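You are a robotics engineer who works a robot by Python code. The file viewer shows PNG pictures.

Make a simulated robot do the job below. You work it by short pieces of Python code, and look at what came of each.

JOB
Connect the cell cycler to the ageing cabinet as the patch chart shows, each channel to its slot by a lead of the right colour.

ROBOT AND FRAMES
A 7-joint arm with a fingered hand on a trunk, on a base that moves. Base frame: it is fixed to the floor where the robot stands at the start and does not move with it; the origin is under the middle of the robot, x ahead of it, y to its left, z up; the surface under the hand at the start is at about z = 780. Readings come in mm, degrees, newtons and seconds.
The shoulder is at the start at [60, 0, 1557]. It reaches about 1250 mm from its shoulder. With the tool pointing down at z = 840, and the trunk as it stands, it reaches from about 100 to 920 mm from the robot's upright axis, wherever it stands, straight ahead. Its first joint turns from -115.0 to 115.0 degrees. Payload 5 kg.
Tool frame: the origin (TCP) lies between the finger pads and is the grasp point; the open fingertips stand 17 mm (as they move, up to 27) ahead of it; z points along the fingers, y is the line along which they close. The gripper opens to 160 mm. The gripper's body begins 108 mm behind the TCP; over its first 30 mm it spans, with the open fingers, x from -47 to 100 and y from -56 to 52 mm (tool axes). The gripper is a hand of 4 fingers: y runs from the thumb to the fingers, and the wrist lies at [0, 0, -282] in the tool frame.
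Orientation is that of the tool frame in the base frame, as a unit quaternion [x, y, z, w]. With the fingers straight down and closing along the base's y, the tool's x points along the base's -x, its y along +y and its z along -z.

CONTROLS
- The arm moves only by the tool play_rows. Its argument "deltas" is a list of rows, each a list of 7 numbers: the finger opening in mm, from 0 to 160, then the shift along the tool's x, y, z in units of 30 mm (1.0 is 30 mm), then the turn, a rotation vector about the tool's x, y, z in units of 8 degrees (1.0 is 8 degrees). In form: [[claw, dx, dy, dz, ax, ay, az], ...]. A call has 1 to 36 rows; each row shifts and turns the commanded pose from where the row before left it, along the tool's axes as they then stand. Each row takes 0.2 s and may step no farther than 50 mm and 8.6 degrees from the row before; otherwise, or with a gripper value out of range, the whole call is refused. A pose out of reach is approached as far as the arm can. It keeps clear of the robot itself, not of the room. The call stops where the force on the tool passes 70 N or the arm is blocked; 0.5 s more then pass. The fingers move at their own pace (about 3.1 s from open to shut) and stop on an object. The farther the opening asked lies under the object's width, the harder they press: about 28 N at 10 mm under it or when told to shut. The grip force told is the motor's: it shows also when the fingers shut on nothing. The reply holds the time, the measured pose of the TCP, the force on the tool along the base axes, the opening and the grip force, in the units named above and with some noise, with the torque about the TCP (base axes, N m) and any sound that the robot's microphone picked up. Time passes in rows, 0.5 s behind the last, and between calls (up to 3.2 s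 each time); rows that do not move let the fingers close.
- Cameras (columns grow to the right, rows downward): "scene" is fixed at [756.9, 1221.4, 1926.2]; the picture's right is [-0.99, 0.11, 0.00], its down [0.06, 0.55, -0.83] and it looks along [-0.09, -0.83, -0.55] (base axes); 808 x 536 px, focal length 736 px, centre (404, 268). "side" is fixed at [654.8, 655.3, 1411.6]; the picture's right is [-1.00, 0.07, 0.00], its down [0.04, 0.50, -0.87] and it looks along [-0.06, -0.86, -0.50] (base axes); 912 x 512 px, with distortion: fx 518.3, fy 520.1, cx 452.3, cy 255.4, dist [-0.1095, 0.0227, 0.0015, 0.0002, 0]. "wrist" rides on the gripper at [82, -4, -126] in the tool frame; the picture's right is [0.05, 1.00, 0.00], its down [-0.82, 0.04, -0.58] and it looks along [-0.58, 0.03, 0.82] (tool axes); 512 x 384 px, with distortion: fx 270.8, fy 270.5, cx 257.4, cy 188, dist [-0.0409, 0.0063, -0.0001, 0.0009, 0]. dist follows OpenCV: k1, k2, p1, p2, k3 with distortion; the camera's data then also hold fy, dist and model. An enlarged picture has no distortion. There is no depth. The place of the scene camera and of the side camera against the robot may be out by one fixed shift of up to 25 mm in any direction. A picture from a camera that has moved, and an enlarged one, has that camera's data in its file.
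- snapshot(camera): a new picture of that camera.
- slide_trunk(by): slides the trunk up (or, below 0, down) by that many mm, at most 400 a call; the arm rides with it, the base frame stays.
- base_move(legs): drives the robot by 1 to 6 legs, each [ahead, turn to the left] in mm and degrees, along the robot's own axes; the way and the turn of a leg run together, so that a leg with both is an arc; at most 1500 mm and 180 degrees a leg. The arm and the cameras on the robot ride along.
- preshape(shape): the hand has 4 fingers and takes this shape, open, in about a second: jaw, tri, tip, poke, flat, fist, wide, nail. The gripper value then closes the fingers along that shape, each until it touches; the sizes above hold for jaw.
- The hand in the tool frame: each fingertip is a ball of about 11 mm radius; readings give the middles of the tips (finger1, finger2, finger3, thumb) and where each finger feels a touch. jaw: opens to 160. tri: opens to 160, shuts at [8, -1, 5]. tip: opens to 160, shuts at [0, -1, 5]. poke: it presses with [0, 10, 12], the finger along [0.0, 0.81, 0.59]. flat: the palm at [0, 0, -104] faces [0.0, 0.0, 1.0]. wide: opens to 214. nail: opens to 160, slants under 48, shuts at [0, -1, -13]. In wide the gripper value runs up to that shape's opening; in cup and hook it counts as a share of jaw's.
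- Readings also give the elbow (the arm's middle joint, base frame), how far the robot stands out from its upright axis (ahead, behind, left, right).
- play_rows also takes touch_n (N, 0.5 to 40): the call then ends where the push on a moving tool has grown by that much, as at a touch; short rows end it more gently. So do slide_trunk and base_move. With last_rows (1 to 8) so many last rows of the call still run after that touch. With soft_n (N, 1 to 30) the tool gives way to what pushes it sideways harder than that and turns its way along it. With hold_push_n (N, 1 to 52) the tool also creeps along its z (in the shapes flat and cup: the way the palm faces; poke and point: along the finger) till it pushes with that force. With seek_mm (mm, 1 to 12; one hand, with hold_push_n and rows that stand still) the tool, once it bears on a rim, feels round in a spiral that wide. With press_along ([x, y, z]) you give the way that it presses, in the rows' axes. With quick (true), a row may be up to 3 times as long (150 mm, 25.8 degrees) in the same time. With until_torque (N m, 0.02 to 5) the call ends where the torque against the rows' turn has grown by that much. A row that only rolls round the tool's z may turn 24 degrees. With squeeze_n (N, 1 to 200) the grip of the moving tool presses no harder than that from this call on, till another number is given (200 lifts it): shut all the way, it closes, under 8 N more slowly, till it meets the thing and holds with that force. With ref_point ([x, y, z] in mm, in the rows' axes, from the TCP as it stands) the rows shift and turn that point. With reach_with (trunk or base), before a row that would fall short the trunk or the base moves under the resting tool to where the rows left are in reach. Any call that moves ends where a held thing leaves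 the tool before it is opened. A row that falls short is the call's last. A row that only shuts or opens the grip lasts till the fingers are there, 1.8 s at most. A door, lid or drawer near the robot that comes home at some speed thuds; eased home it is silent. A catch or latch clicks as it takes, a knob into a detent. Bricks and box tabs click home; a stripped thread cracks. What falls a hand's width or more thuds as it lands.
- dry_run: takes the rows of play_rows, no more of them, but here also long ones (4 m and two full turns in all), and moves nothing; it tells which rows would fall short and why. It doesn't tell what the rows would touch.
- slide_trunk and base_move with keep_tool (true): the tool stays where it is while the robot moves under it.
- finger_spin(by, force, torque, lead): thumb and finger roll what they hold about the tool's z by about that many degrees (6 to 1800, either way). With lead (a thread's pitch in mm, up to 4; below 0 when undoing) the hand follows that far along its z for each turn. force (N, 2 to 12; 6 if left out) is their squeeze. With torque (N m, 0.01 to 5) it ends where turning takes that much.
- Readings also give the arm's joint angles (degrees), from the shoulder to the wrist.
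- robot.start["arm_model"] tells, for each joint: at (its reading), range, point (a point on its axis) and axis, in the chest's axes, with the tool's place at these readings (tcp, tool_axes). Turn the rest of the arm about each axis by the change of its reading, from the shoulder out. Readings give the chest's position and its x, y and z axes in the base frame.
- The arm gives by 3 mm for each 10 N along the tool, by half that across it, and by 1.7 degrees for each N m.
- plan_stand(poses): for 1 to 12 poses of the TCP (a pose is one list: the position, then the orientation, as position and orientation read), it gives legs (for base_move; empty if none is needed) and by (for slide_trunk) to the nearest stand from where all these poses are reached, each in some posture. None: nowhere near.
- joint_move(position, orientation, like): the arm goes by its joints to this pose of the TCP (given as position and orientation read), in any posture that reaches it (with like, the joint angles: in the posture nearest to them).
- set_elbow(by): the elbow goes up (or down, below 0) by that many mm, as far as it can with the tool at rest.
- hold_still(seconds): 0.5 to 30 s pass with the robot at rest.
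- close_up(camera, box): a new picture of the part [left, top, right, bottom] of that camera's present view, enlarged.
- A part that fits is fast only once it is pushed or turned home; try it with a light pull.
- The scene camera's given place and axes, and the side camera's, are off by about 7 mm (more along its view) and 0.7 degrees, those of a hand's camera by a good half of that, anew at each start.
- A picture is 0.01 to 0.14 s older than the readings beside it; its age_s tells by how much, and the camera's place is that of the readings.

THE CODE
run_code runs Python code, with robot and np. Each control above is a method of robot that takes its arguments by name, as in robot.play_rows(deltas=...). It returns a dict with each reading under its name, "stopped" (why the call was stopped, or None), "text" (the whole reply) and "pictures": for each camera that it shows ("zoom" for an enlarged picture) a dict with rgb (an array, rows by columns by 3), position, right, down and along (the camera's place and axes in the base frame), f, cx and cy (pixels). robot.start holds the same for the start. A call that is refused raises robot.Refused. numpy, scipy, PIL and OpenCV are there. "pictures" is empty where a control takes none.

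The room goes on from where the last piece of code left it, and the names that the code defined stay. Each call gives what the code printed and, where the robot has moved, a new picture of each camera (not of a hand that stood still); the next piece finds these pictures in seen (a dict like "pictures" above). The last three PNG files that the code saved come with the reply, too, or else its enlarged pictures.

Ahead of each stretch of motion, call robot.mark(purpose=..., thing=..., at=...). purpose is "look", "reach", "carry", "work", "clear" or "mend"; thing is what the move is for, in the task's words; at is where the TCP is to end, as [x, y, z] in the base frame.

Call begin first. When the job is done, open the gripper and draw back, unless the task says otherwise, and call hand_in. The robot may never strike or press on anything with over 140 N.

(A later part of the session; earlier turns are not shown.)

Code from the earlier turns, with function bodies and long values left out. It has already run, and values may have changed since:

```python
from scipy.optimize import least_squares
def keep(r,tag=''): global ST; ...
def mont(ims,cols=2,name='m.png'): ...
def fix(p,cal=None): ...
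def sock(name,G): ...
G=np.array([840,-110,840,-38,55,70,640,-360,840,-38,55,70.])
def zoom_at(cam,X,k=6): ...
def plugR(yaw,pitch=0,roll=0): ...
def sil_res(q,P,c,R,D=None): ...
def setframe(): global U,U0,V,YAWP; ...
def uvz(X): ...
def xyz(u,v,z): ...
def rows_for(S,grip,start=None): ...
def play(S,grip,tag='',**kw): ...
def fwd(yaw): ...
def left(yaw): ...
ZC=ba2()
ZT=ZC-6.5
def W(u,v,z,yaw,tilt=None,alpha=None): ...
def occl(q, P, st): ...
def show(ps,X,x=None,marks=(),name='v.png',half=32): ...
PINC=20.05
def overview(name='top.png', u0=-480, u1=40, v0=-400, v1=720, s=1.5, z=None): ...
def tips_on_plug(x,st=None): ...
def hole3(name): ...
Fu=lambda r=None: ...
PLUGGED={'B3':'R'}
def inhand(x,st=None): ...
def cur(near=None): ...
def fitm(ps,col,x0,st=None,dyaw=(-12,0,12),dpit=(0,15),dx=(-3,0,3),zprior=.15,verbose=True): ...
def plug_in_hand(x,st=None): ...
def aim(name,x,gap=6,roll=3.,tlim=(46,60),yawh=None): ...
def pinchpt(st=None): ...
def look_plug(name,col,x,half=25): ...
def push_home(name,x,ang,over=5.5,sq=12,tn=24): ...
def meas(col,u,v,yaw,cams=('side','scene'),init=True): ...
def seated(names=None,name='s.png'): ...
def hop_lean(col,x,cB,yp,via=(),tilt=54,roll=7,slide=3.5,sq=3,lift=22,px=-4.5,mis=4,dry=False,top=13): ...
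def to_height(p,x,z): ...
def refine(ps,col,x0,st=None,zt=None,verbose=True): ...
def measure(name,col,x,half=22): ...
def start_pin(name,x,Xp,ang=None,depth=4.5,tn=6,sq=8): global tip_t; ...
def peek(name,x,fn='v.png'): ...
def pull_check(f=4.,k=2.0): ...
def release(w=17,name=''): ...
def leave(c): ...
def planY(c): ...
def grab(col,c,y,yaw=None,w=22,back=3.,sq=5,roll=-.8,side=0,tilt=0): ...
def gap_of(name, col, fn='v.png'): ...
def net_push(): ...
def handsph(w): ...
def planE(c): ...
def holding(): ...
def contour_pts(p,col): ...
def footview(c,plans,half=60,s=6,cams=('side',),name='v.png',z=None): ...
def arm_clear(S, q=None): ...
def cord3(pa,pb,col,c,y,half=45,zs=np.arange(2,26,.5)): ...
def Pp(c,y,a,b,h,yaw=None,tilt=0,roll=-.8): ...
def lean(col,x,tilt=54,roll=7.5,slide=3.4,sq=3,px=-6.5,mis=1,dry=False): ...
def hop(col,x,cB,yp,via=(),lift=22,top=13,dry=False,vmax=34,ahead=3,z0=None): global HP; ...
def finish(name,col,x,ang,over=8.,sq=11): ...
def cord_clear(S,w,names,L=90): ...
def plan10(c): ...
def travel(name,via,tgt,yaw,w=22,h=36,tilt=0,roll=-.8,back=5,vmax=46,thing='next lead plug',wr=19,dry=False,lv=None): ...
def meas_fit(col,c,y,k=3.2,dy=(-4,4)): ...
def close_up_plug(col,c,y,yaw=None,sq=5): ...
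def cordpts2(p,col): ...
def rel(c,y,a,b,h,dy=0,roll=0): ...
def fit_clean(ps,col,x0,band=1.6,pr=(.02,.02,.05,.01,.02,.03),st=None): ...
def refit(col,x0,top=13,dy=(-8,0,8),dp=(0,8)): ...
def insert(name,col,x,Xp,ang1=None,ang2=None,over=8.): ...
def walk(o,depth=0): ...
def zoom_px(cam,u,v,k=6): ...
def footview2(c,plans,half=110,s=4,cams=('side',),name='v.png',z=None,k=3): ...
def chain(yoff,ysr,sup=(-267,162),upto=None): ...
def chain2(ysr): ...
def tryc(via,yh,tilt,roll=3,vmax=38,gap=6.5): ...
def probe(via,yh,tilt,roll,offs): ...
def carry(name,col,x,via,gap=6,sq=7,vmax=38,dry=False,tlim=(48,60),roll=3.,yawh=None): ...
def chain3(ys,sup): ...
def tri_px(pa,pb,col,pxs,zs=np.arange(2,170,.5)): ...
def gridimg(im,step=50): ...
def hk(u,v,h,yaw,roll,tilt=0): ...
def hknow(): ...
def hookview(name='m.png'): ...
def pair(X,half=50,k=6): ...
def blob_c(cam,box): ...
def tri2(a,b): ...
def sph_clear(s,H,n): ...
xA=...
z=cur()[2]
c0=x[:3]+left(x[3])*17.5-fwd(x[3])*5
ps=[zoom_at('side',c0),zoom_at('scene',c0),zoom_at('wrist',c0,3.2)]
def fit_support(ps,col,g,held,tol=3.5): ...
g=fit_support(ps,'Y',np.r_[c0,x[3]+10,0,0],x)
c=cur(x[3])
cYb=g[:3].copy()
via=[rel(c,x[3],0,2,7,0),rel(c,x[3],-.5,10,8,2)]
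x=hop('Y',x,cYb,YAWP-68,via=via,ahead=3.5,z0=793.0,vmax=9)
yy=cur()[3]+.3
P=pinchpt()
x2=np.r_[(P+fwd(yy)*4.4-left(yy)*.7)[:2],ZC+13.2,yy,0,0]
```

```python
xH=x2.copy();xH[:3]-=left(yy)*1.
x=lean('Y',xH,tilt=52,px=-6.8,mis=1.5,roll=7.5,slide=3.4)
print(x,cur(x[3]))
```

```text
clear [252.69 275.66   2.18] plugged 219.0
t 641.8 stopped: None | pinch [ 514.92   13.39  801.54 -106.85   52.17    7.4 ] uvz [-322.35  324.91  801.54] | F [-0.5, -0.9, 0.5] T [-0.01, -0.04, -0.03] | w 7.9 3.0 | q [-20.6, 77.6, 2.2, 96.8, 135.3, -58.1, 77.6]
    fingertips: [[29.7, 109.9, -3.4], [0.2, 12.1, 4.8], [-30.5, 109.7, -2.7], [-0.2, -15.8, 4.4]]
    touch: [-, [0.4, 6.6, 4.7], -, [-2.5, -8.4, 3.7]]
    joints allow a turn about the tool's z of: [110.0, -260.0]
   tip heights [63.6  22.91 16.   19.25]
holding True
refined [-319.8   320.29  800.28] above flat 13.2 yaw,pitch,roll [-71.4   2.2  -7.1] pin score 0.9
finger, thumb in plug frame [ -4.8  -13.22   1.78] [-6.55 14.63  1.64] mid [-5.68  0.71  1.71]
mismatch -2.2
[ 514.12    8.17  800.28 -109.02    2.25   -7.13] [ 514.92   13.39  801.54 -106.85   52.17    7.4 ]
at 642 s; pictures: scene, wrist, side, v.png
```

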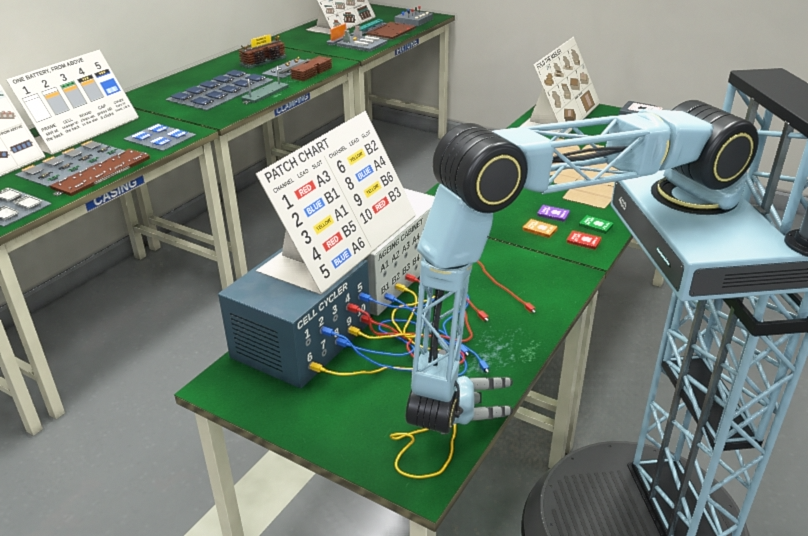

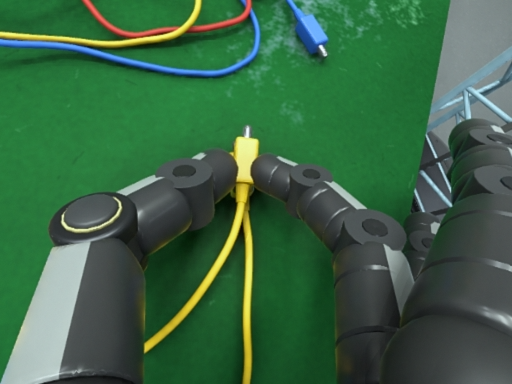

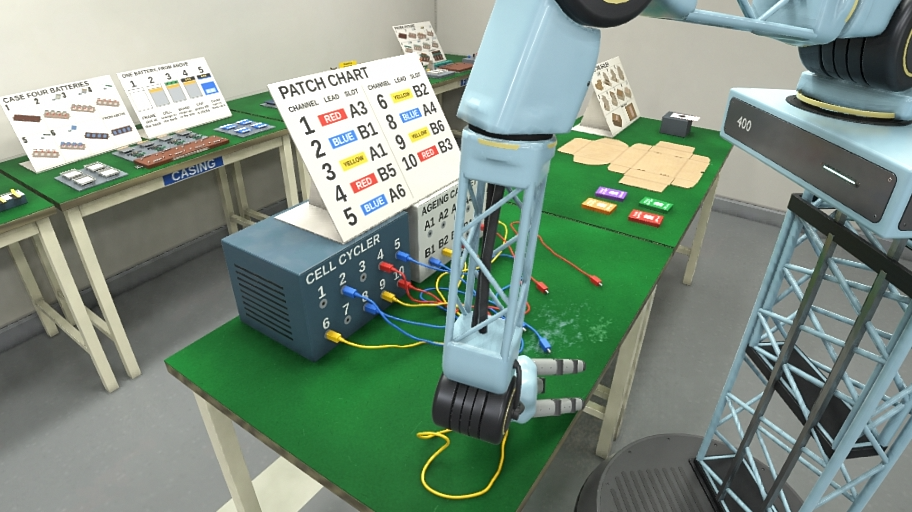

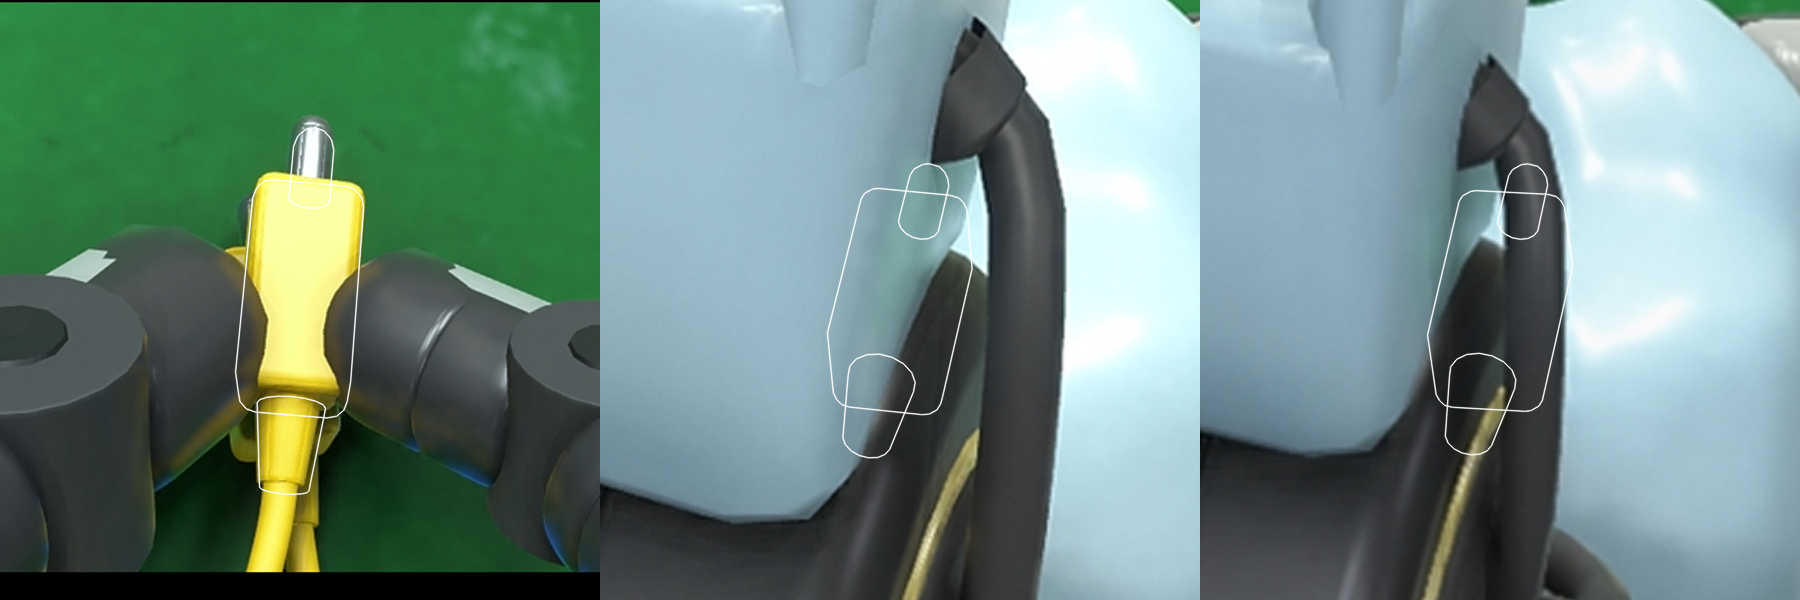

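```python
x[:3]+=fwd(x[3])*.9;x[4]=4.5;xL=x.copy()
via=[W(-290,322,865,YAWP-55,51,10),W(-200,322,915,YAWP-20,49,12),W(-110,324,912,YAWP-5,48,13)]
S=carry('3','Y',xL,via,gap=7,roll=12,dry=True,tlim=(46,50),yawh=-3);print(cord_clear(S,10,['2','4','5']))
e=S[-1];P=[e.copy() for i in range(3)]
for i,p in enumerate(P): p[:3]+=U*9*(i+1);p[3]=YAWP-5
t=robot.dry_run(deltas=rows_for(np.vstack([S,P]),0))['text'];print(t[:200])
if 'every row' in t: x,Xp=carry('3','Y',xL,via,gap=7,roll=12,tlim=(46,50),yawh=-3)
```

```text
aim: tilt 47.5 hand yaw -3 plug yaw -5.8 pitch 0.1 pinch [-35.5 326.1 892.2]
14 [15.45 37.43 19.96] plugged 9.0
[177. 171. 163. 158. 153. 143. 129. 111.  86.  58.  37.  19.   6.   1.]
every row is in reach
fingertips at the last pose, as now bent (base frame): [[705.0, -260.0, 943.0], [755.0, -185.0, 895.0], [670.0, -240.0, 899.0], [773.0, -164.0, 890.0]]
aim: tilt 47.5 hand yaw -3 plug yaw -5.8 pitch 0.1 pinch [-35.5 326.1 892.2]
14 [15.45 37.43 19.96] plugged 9.0
t 645.1 stopped: None | pinch [ 741.85 -161.04  892.37  -40.4    47.6    11.94] uvz [-36.12 325.27 892.37] | F [0.1, 0.3, 0.6] T [0.01, -0.01, -0.03] | w 7.7 7.4 | q [-17.0, 67.2, -18.2, 111.0, 53.5, -32.9, 84.1]
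    fingertips: [[30.3, 95.2, 4.2], [0.1, 10.2, 4.8], [-29.4, 93.6, 3.3], [-0.2, -15.2, 3.4]]
    touch: [-, [1.3, 5.1, 4.7], -, [-0.8, -8.4, 4.0]]
    joints allow a turn about the tool's z of: [160.0, -270.0]
holding True F uvz [-0.1  0.3  0.6]
pin centre - hole [-10.95   1.65   0.56] yaw,pitch [-5.  -5.6] dt -2.6 each [-2.4 -2.6] [60. 51.] [70, 108] view off [-0.1 -0.4  0. ]
finger, thumb in plug frame [ -5.07 -12.51   0.1 ] [-6.81 12.77 -2.12] mid [-5.94  0.13 -1.01]
at 645 s; pictures: scene, wrist, side, v.png
```

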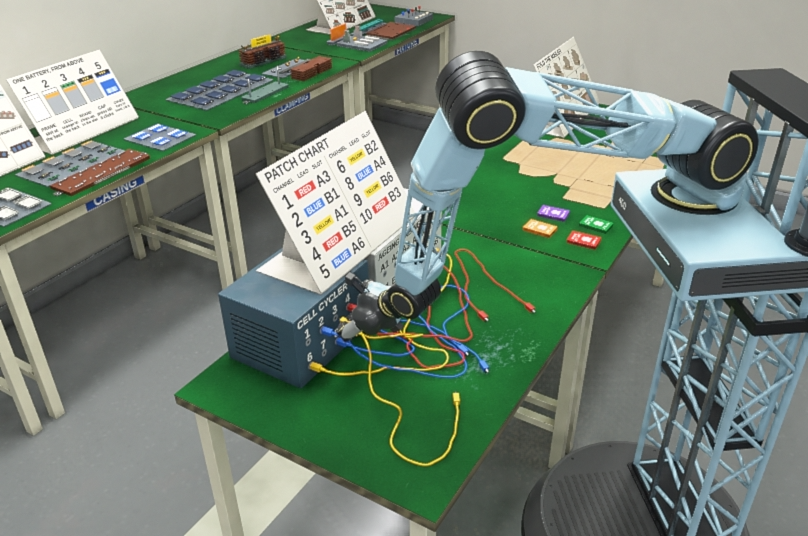

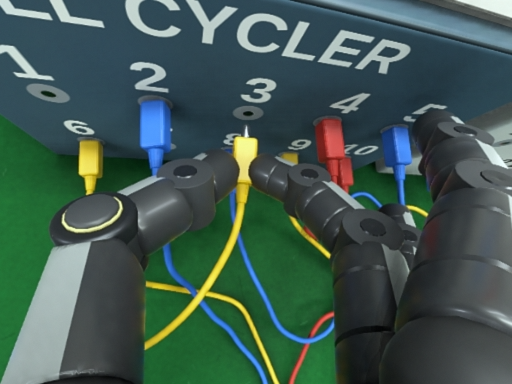

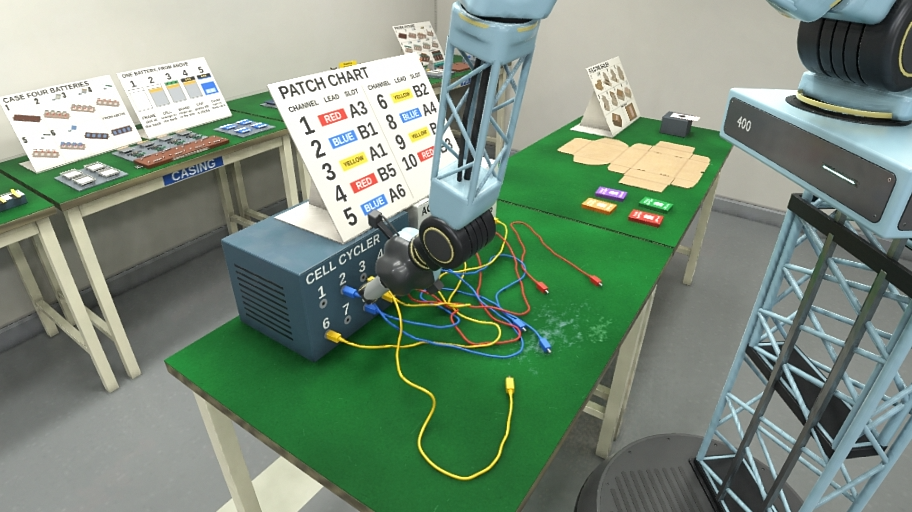

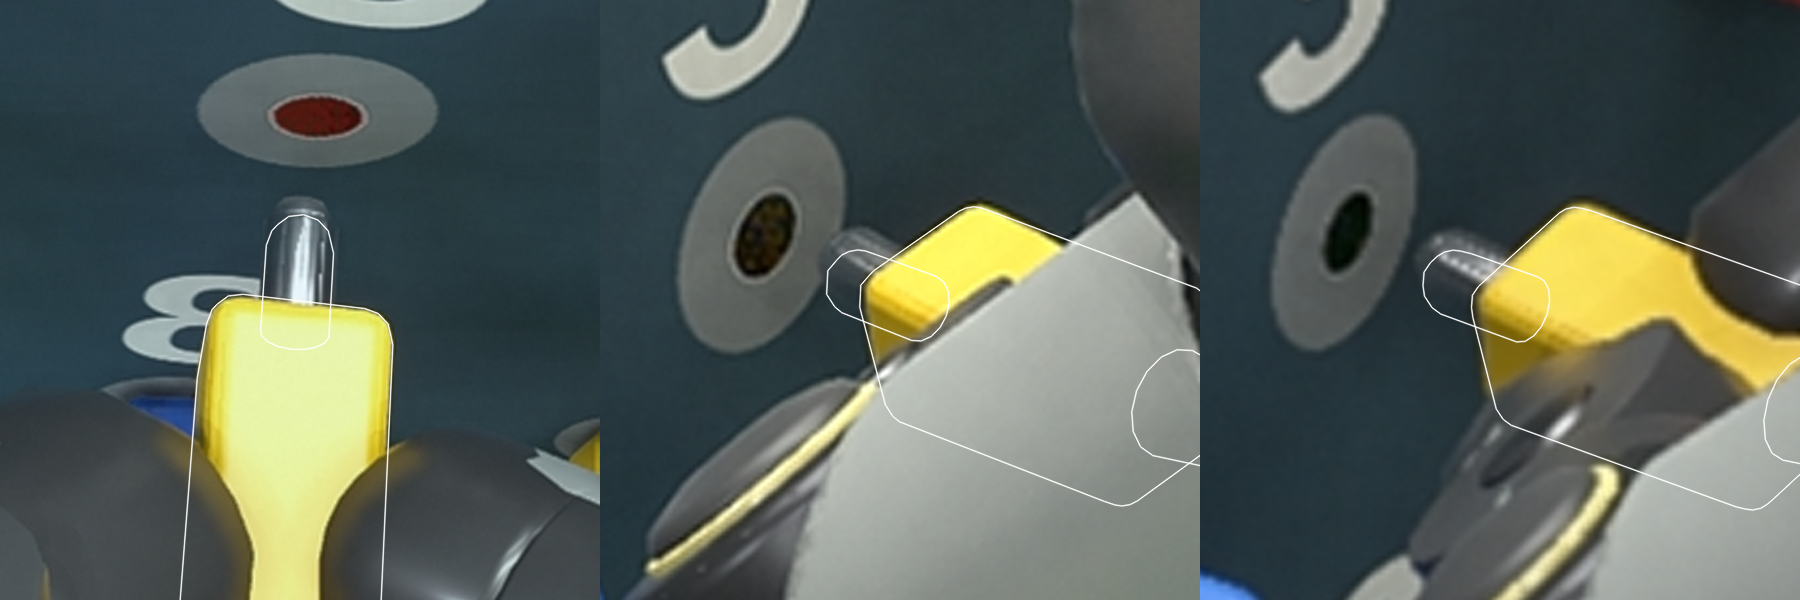

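```python
def repitch(x,p):
    R0=plugR(*x[3:]);E=x[:3]+R0@[13,0,6.5];y=x.copy();y[4]=p;R1=plugR(*y[3:]);y[:3]=E-R1@[13,0,6.5];return y,y[:3]+R1[:,0]*PINC
x3,Xp3=repitch(x,2.)
H=sock('3',G);print((uvz(Xp3)-uvz(H)).round(2));tips_on_plug(x3)
show([zoom_at('wrist',x3[:3]+4*U,3.2),zoom_at('side',Xp3),zoom_at('scene',Xp3)],Xp3-4*U,x3,half=22)
```

```text
[-10.06   1.57   1.46]
finger, thumb in plug frame [ -5.59 -12.75   2.52] [-7.94 12.5   0.57] mid [-6.76 -0.13  1.55]
at 645 s; pictures: v.png
```

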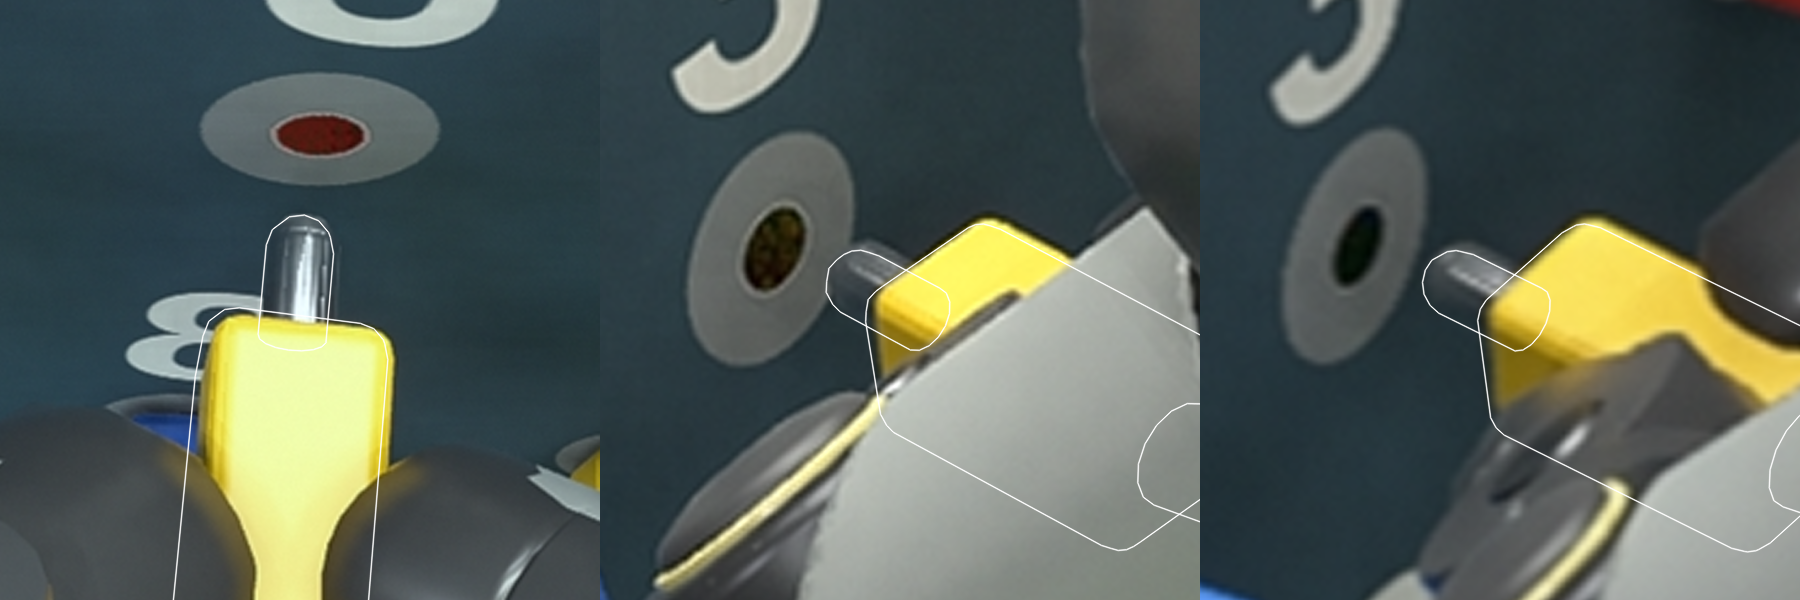

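```python
Xp3=Xp3+np.array([0,0,.35])
x,ok=insert('3','Y',x3,Xp3,[YAWP-3,47,12.5],[YAWP-4,47,13]);print(ok,PLUGGED)
```

```text
t 645.9 stopped: None | pinch [ 745.5  -164.36  891.44  -40.82   47.17   12.19] uvz [-31.21 324.87 891.44] | F [-0.4, 0.6, -0.7] T [-0.01, -0.01, -0.05] | w 7.7 6.6 | q [-17.7, 67.3, -19.6, 110.2, 54.5, -31.1, 83.6]
    fingertips: [[30.3, 95.2, 4.2], [0.1, 10.2, 4.8], [-29.4, 93.6, 3.3], [-0.2, -15.2, 3.4]]
    touch: [-, [-0.3, 4.9, 5.1], -, [-1.0, -8.1, 4.2]]
    joints allow a turn about the tool's z of: [160.0, -280.0]
tip-hole [-2.57  0.69  0.77]
t 647.3 stopped: None | pinch [ 749.17 -166.77  890.04  -40.55   46.87   12.94] uvz [-26.83 325.2  890.04] | F [-2.4, 3.0, -0.2] T [0.02, 0.0, -0.16] | w 6.5 8.1 | q [-17.8, 67.8, -20.1, 109.4, 55.4, -30.1, 82.2]
    fingertips: [[30.3, 95.2, 4.2], [0.0, 10.7, 4.9], [-29.9, 94.7, 4.4], [-0.2, -15.2, 3.4]]
    touch: [-, [0.2, 5.8, 5.5], -, [-1.6, -6.6, 4.3]]
    joints allow a turn about the tool's z of: [160.0, -280.0]
F uvz [-3.73  0.91 -0.2 ] tip-hole (rigid) [ 1.81  1.11 -0.81] spare u -0.4
side [ 0.   -2.41  0.31] go 14.7
t 648.8 stopped: None | pinch [ 754.54 -171.07  891.14  -43.03   46.97   12.76] uvz [-19.95 325.08 891.14] | F [-13.8, 15.7, -1.0] T [-0.18, -0.23, -1.05] | w 6.6 11.1 | q [-18.5, 68.3, -21.3, 107.8, 59.9, -28.2, 80.1]
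    fingertips: [[29.7, 96.3, 3.4], [0.7, 10.0, 5.1], [-29.9, 94.7, 4.4], [0.1, -13.9, 3.4]]
    touch: [[35.8, 102.4, 11.0], [-0.2, 5.6, 4.0], -, [-0.1, -8.0, 4.3]]
    joints allow a turn about the tool's z of: [160.0, -290.0]
F uvz [-20.51   4.01  -1.  ]
net 9.8
t 649.3 stopped: None | pinch [ 756.24 -172.78  889.84  -43.17   47.01   12.81] uvz [-17.57 324.76 889.84] | F [-19.7, 18.7, 0.5] T [-0.27, -0.35, -1.16] | w 6.8 11.3 | q [-18.8, 68.6, -21.6, 107.4, 60.9, -27.9, 79.5]
    fingertips: [[30.4, 96.8, 2.7], [0.5, 10.6, 4.7], [-29.9, 94.7, 4.4], [0.7, -13.4, 3.1]]
    touch: [[35.9, 104.0, 10.6], [0.3, 6.8, 3.9], -, [0.4, -7.1, 4.3]]
    joints allow a turn about the tool's z of: [160.0, -290.0]
F uvz [-27.02   2.79   0.5 ] net 15.1
False {'B3': 'R', '10': 'R', 'B2': 'Y', '6': 'Y', 'B6': 'Y', '9': 'Y', '8': 'B', 'B1': 'B', 'B5': 'R', '4': 'R', '2': 'B', '5': 'B'}
at 649 s; pictures: scene, wrist, side, m.png
```

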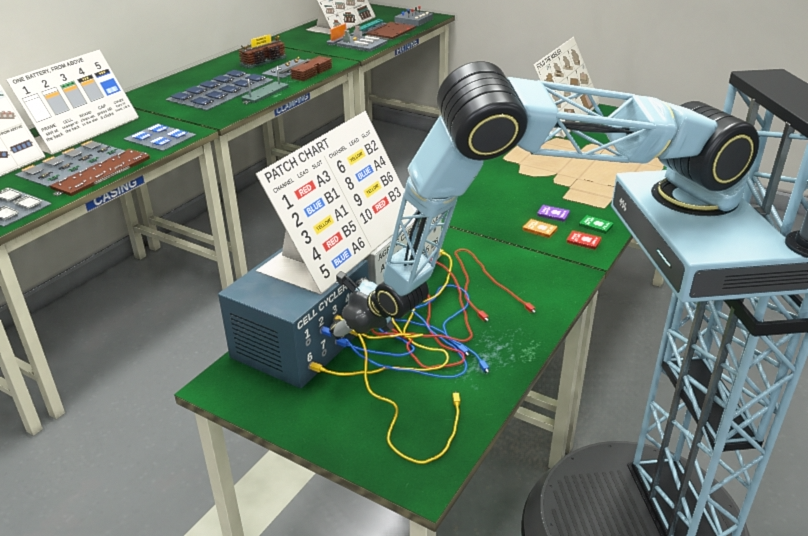

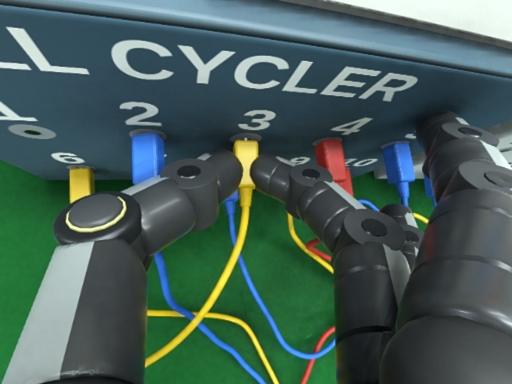

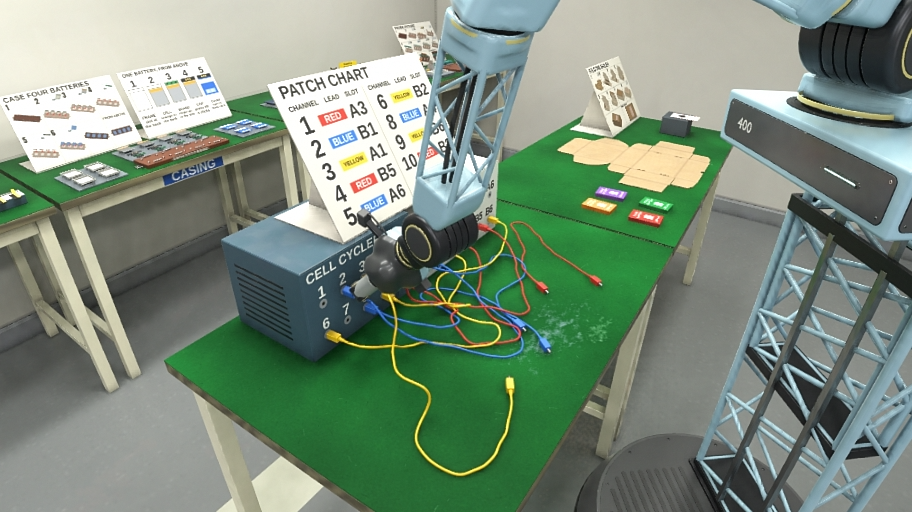

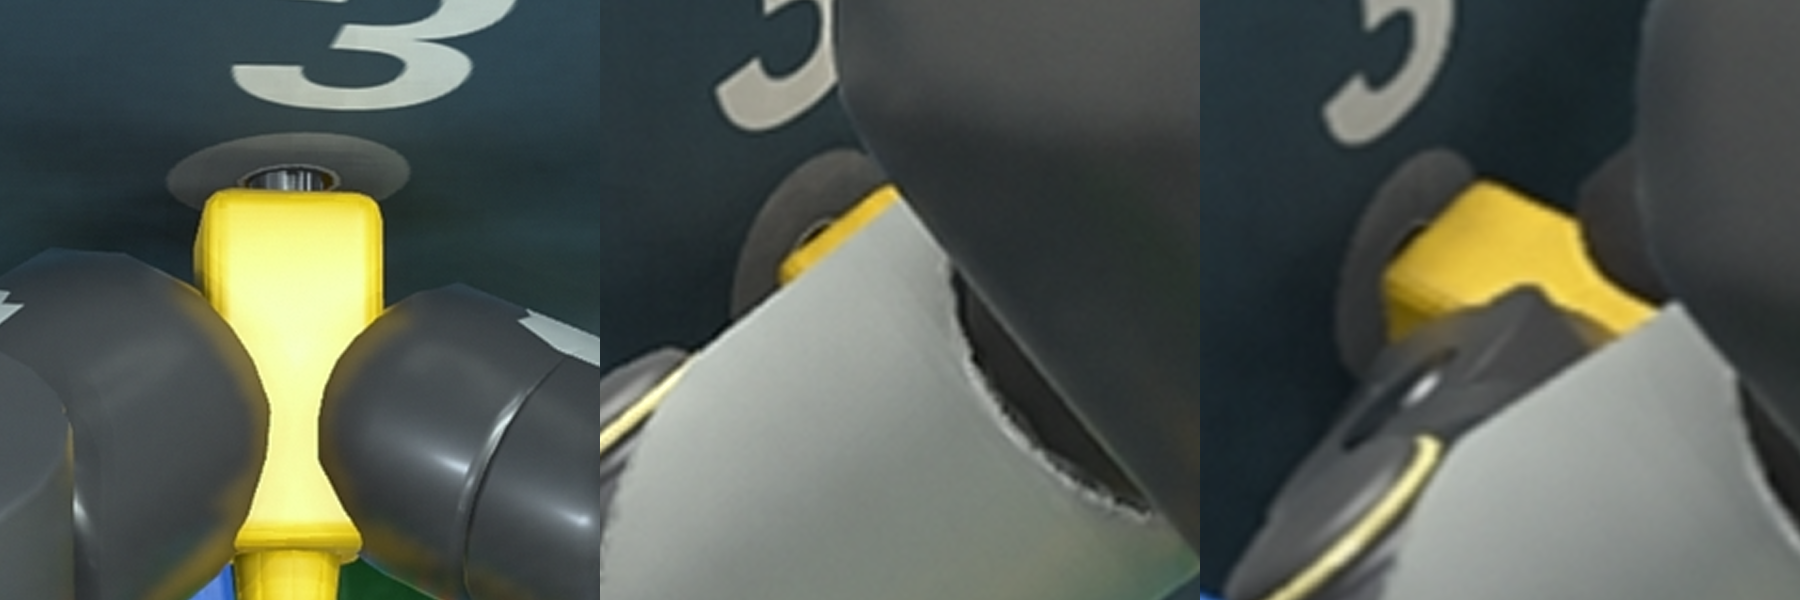

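```python
c=cur();s=c.copy();s[:3]+=-U*2.5+V*.8+np.array([0,0,1.5]);s[3]-=3.2
r=play(np.array([c+(s-c)*.5,s]),0,'push',squeeze_n=15);print('F uvz',Fu(),'net',round(net_push(),1));gap_of('3','Y')
```

```text
t 650.0 stopped: None | pinch [ 756.42 -173.35  891.43  -45.23   46.88   12.73] uvz [-17.07 324.41 891.43] | F [-12.1, 9.3, -0.2] T [0.09, -0.08, -0.15] | w 6.8 15.5 | q [-19.7, 68.9, -22.6, 106.4, 65.9, -26.3, 76.9]
    fingertips: [[30.1, 95.1, 4.2], [0.5, 10.6, 4.7], [-29.9, 94.7, 4.4], [-0.4, -11.5, 1.8]]
    touch: [[37.5, 94.0, 10.0], [0.0, 6.4, 4.3], -, [-0.3, -5.5, 2.2]]
    joints allow a turn about the tool's z of: [160.0, -330.0]
    heard: snap
F uvz [-15.26  -0.02  -0.2 ] net 14.0
at 650 s; pictures: scene, wrist, side, v.png
```

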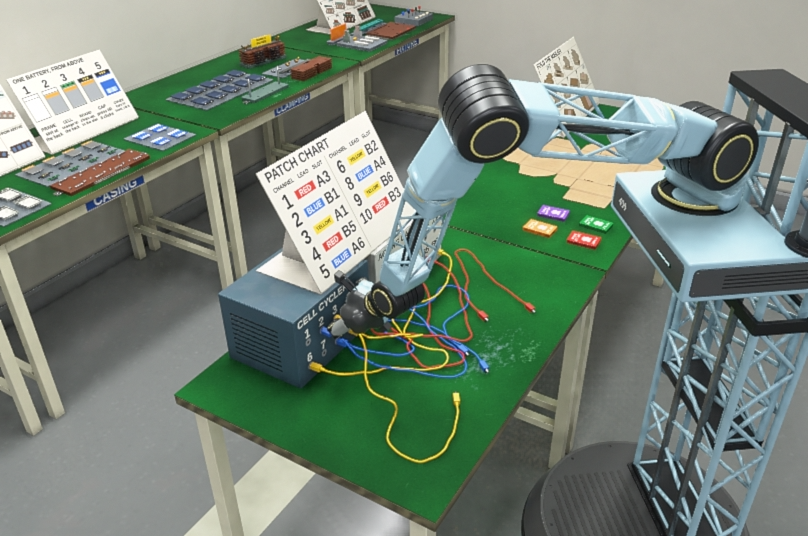

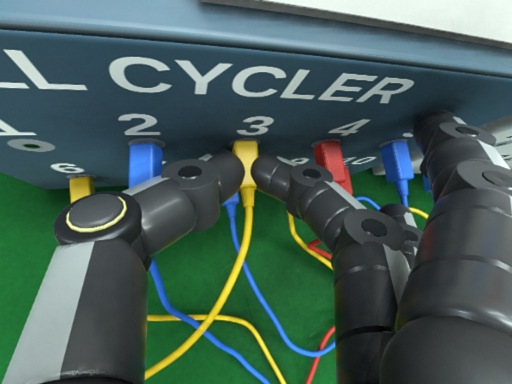

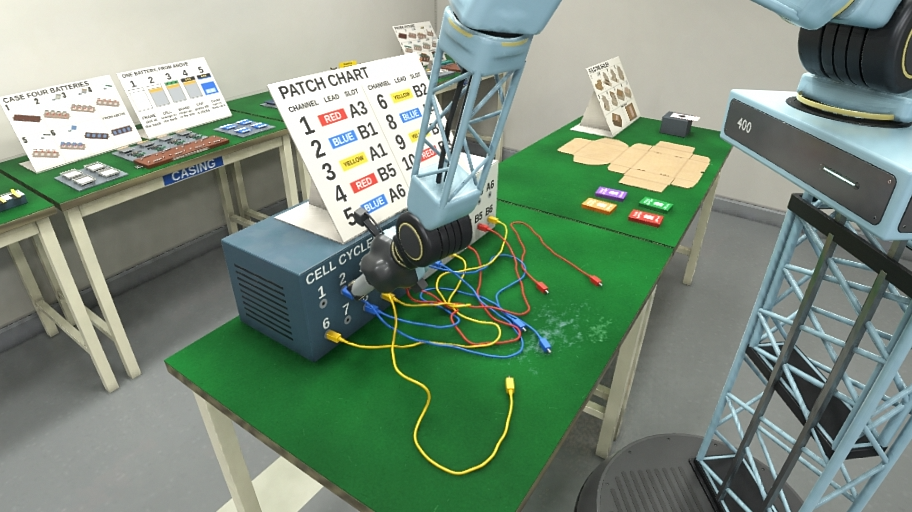

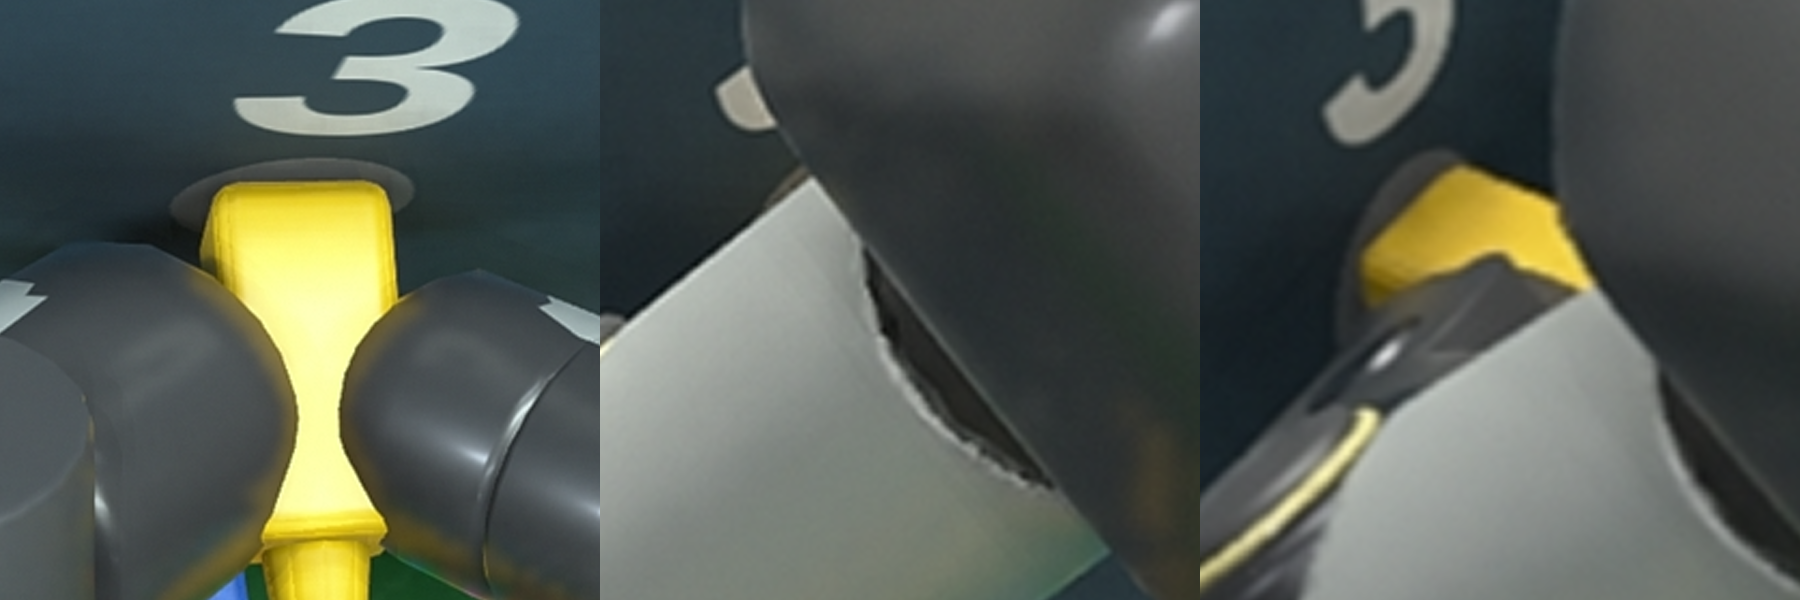

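```python
f=pull_check(4.,1.85)
if f>1.5: PLUGGED['3']='Y'
cB2b,yB2b,i1=meas('B',-325,191,140,init=False);cR3a,yR3a,i2=meas('R',-232,12,147,init=False);cR3b,yR3b,i3=meas('R',-326,-78,149,init=False);cYb,yYb,i4=meas('Y',-321,322,-60,init=False)
mont(i1+i2+i3+i4,4,'m.png');overview()
footview2(xyz(-265,205,ZT),[(Pp(cB2b,yB2b,-5.8,0,13),22)],cams=('side',),k=3.6,half=130,s=4)
```

```text
t 650.7 stopped: None | pinch [ 754.74 -172.94  891.14  -44.93   47.     12.82] uvz [-18.65 323.71 891.14] | F [2.8, -1.6, 0.1] T [-0.04, 0.01, -0.02] | w 5.9 15.1 | q [-19.7, 68.7, -22.3, 106.9, 65.0, -27.0, 77.5]
    fingertips: [[30.1, 95.1, 4.2], [0.5, 10.6, 4.7], [-29.9, 94.7, 4.4], [-0.5, -13.2, 2.8]]
    touch: [[37.1, 94.1, 10.4], [0.1, 7.2, 4.8], -, [-0.1, -6.6, 4.2]]
    joints allow a turn about the tool's z of: [160.0, -330.0]
pull 10.4 F uvz [3.19 0.44 0.1 ] hand moved [-1.6 -0.7 -0.3] k 1.77
plug [431.07 -91.13 787.08] 102.9 res 0.09 uvz [-324.97  190.94  787.08]
   rel yaw 140.5
plug [ 394.25 -284.49  787.08] 111.7 res 0.09 uvz [-236.1    15.31  787.08]
   rel yaw 149.3
plug [ 265.95 -303.17  787.08] 111.7 res 0.09 uvz [-326.32  -77.8   787.08]
   rel yaw 149.3
plug [514.24  11.   787.08] -95.1 res 0.09 uvz [-321.42  322.61  787.08]
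   rel yaw -57.5
at 651 s; pictures: scene, wrist, side, m.png, top.png, v.png
```

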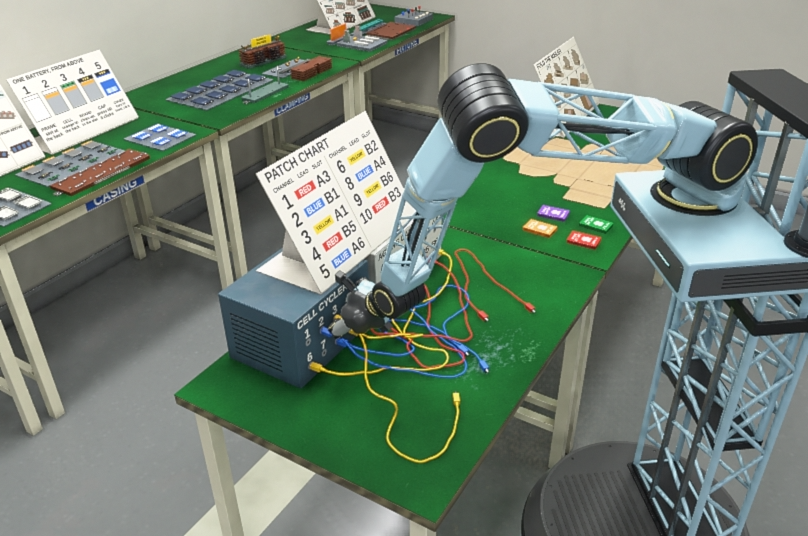

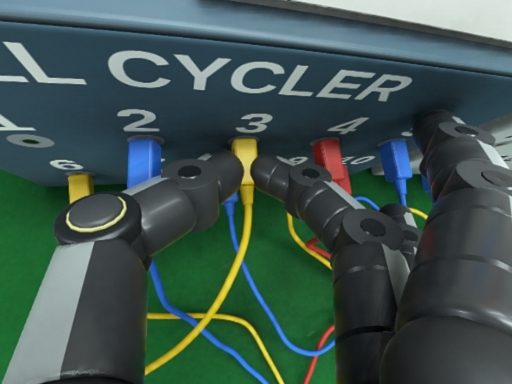

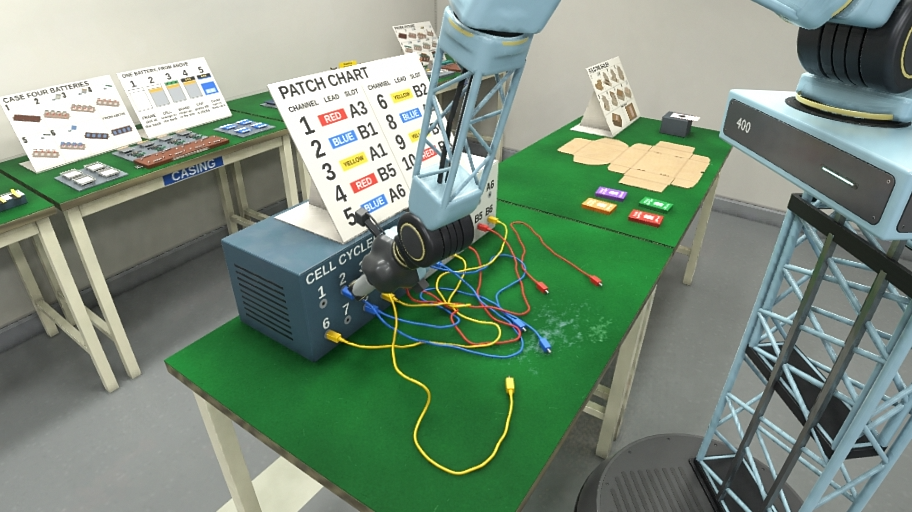

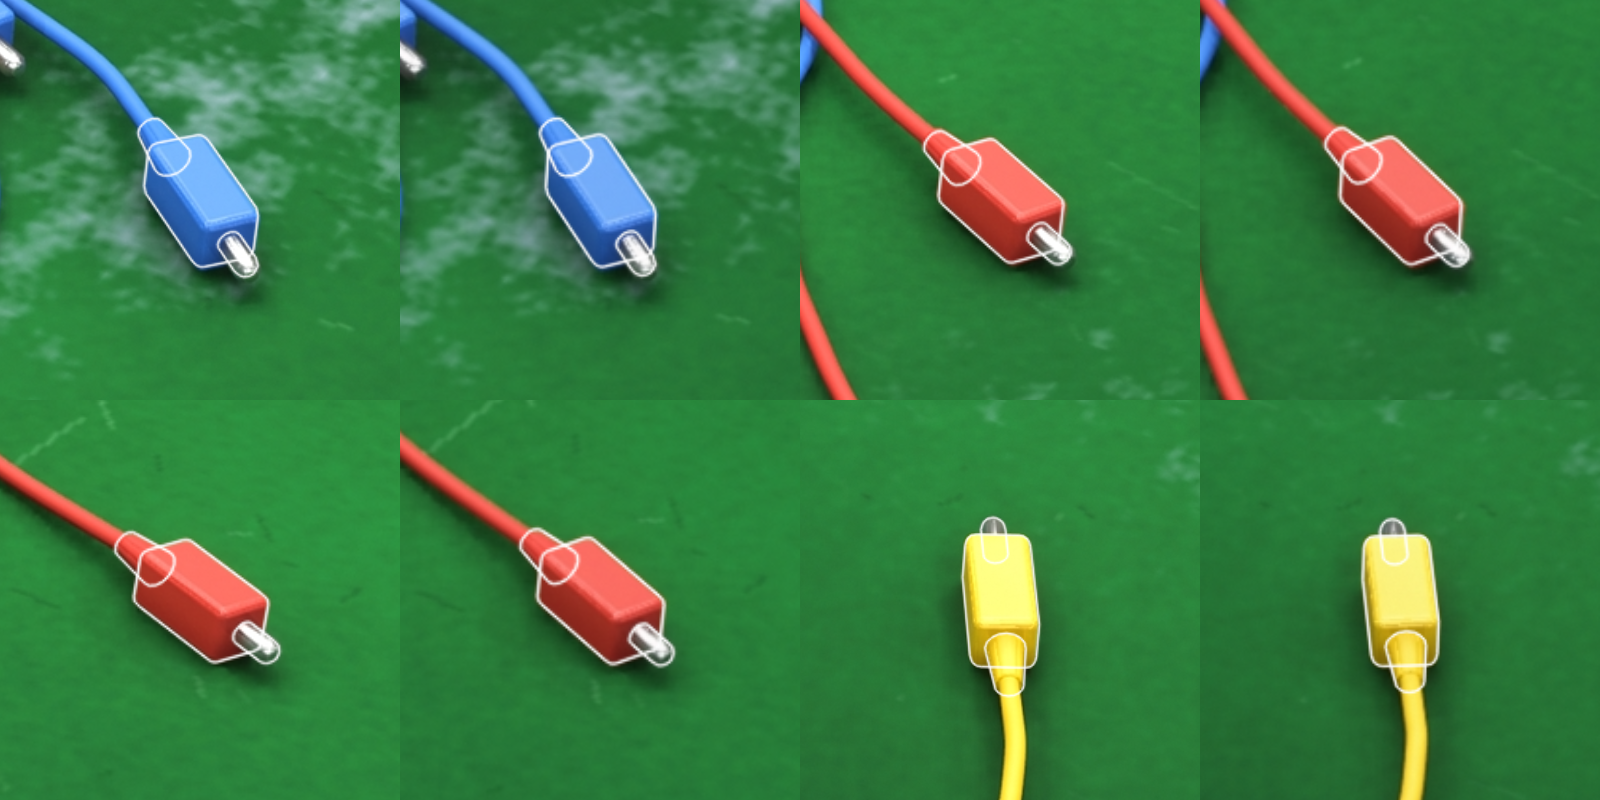

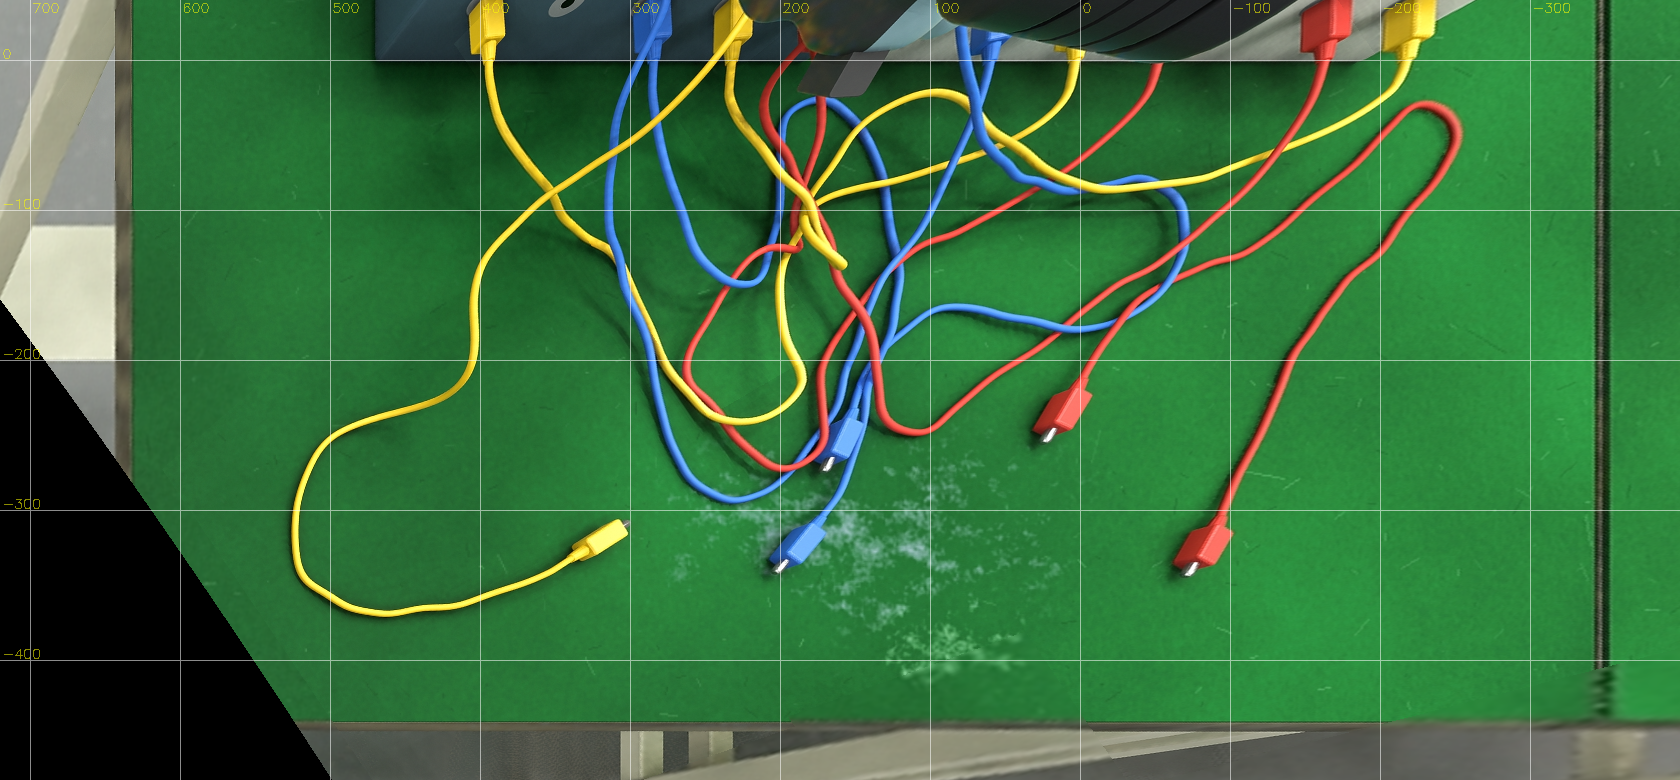

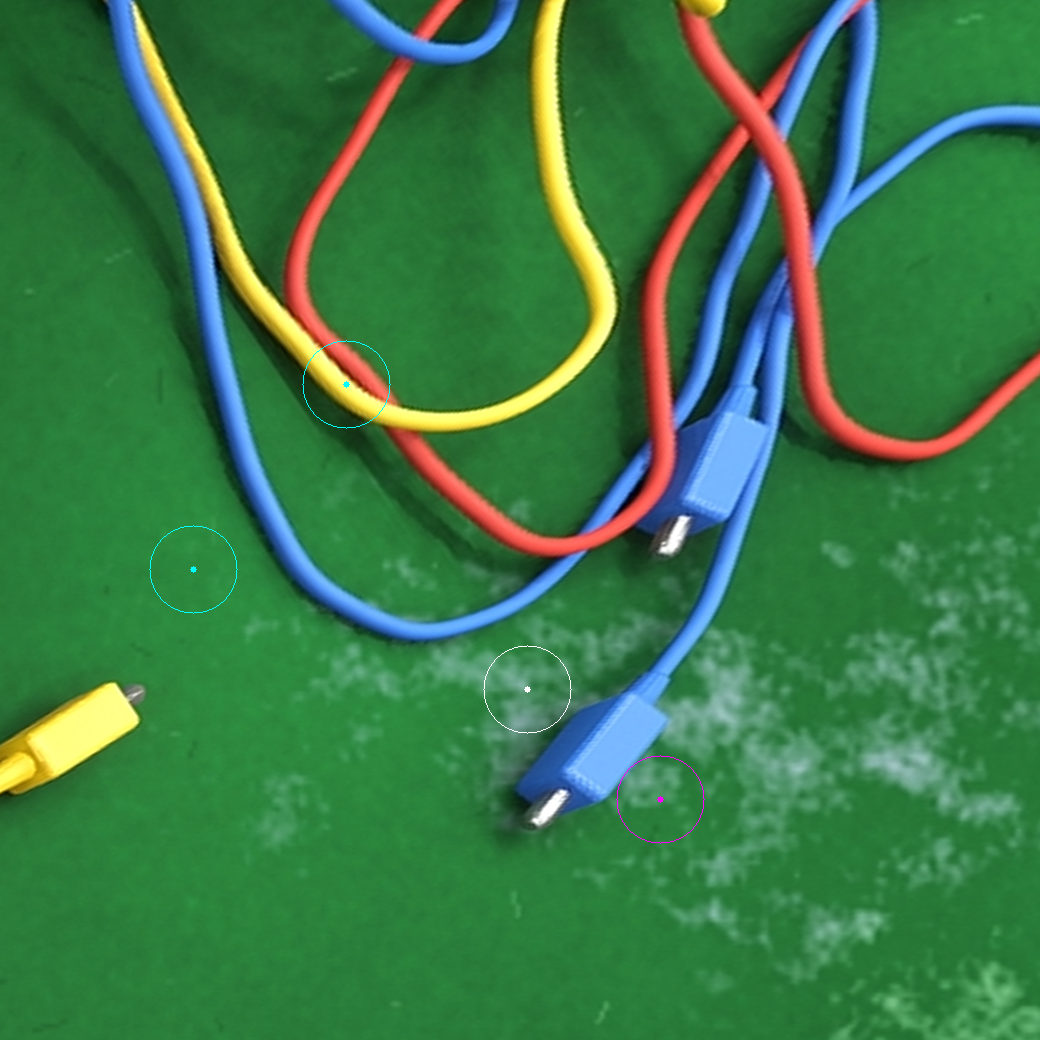

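```python
import inspect
overview()
```

```text
at 651 s; pictures: top.png
```

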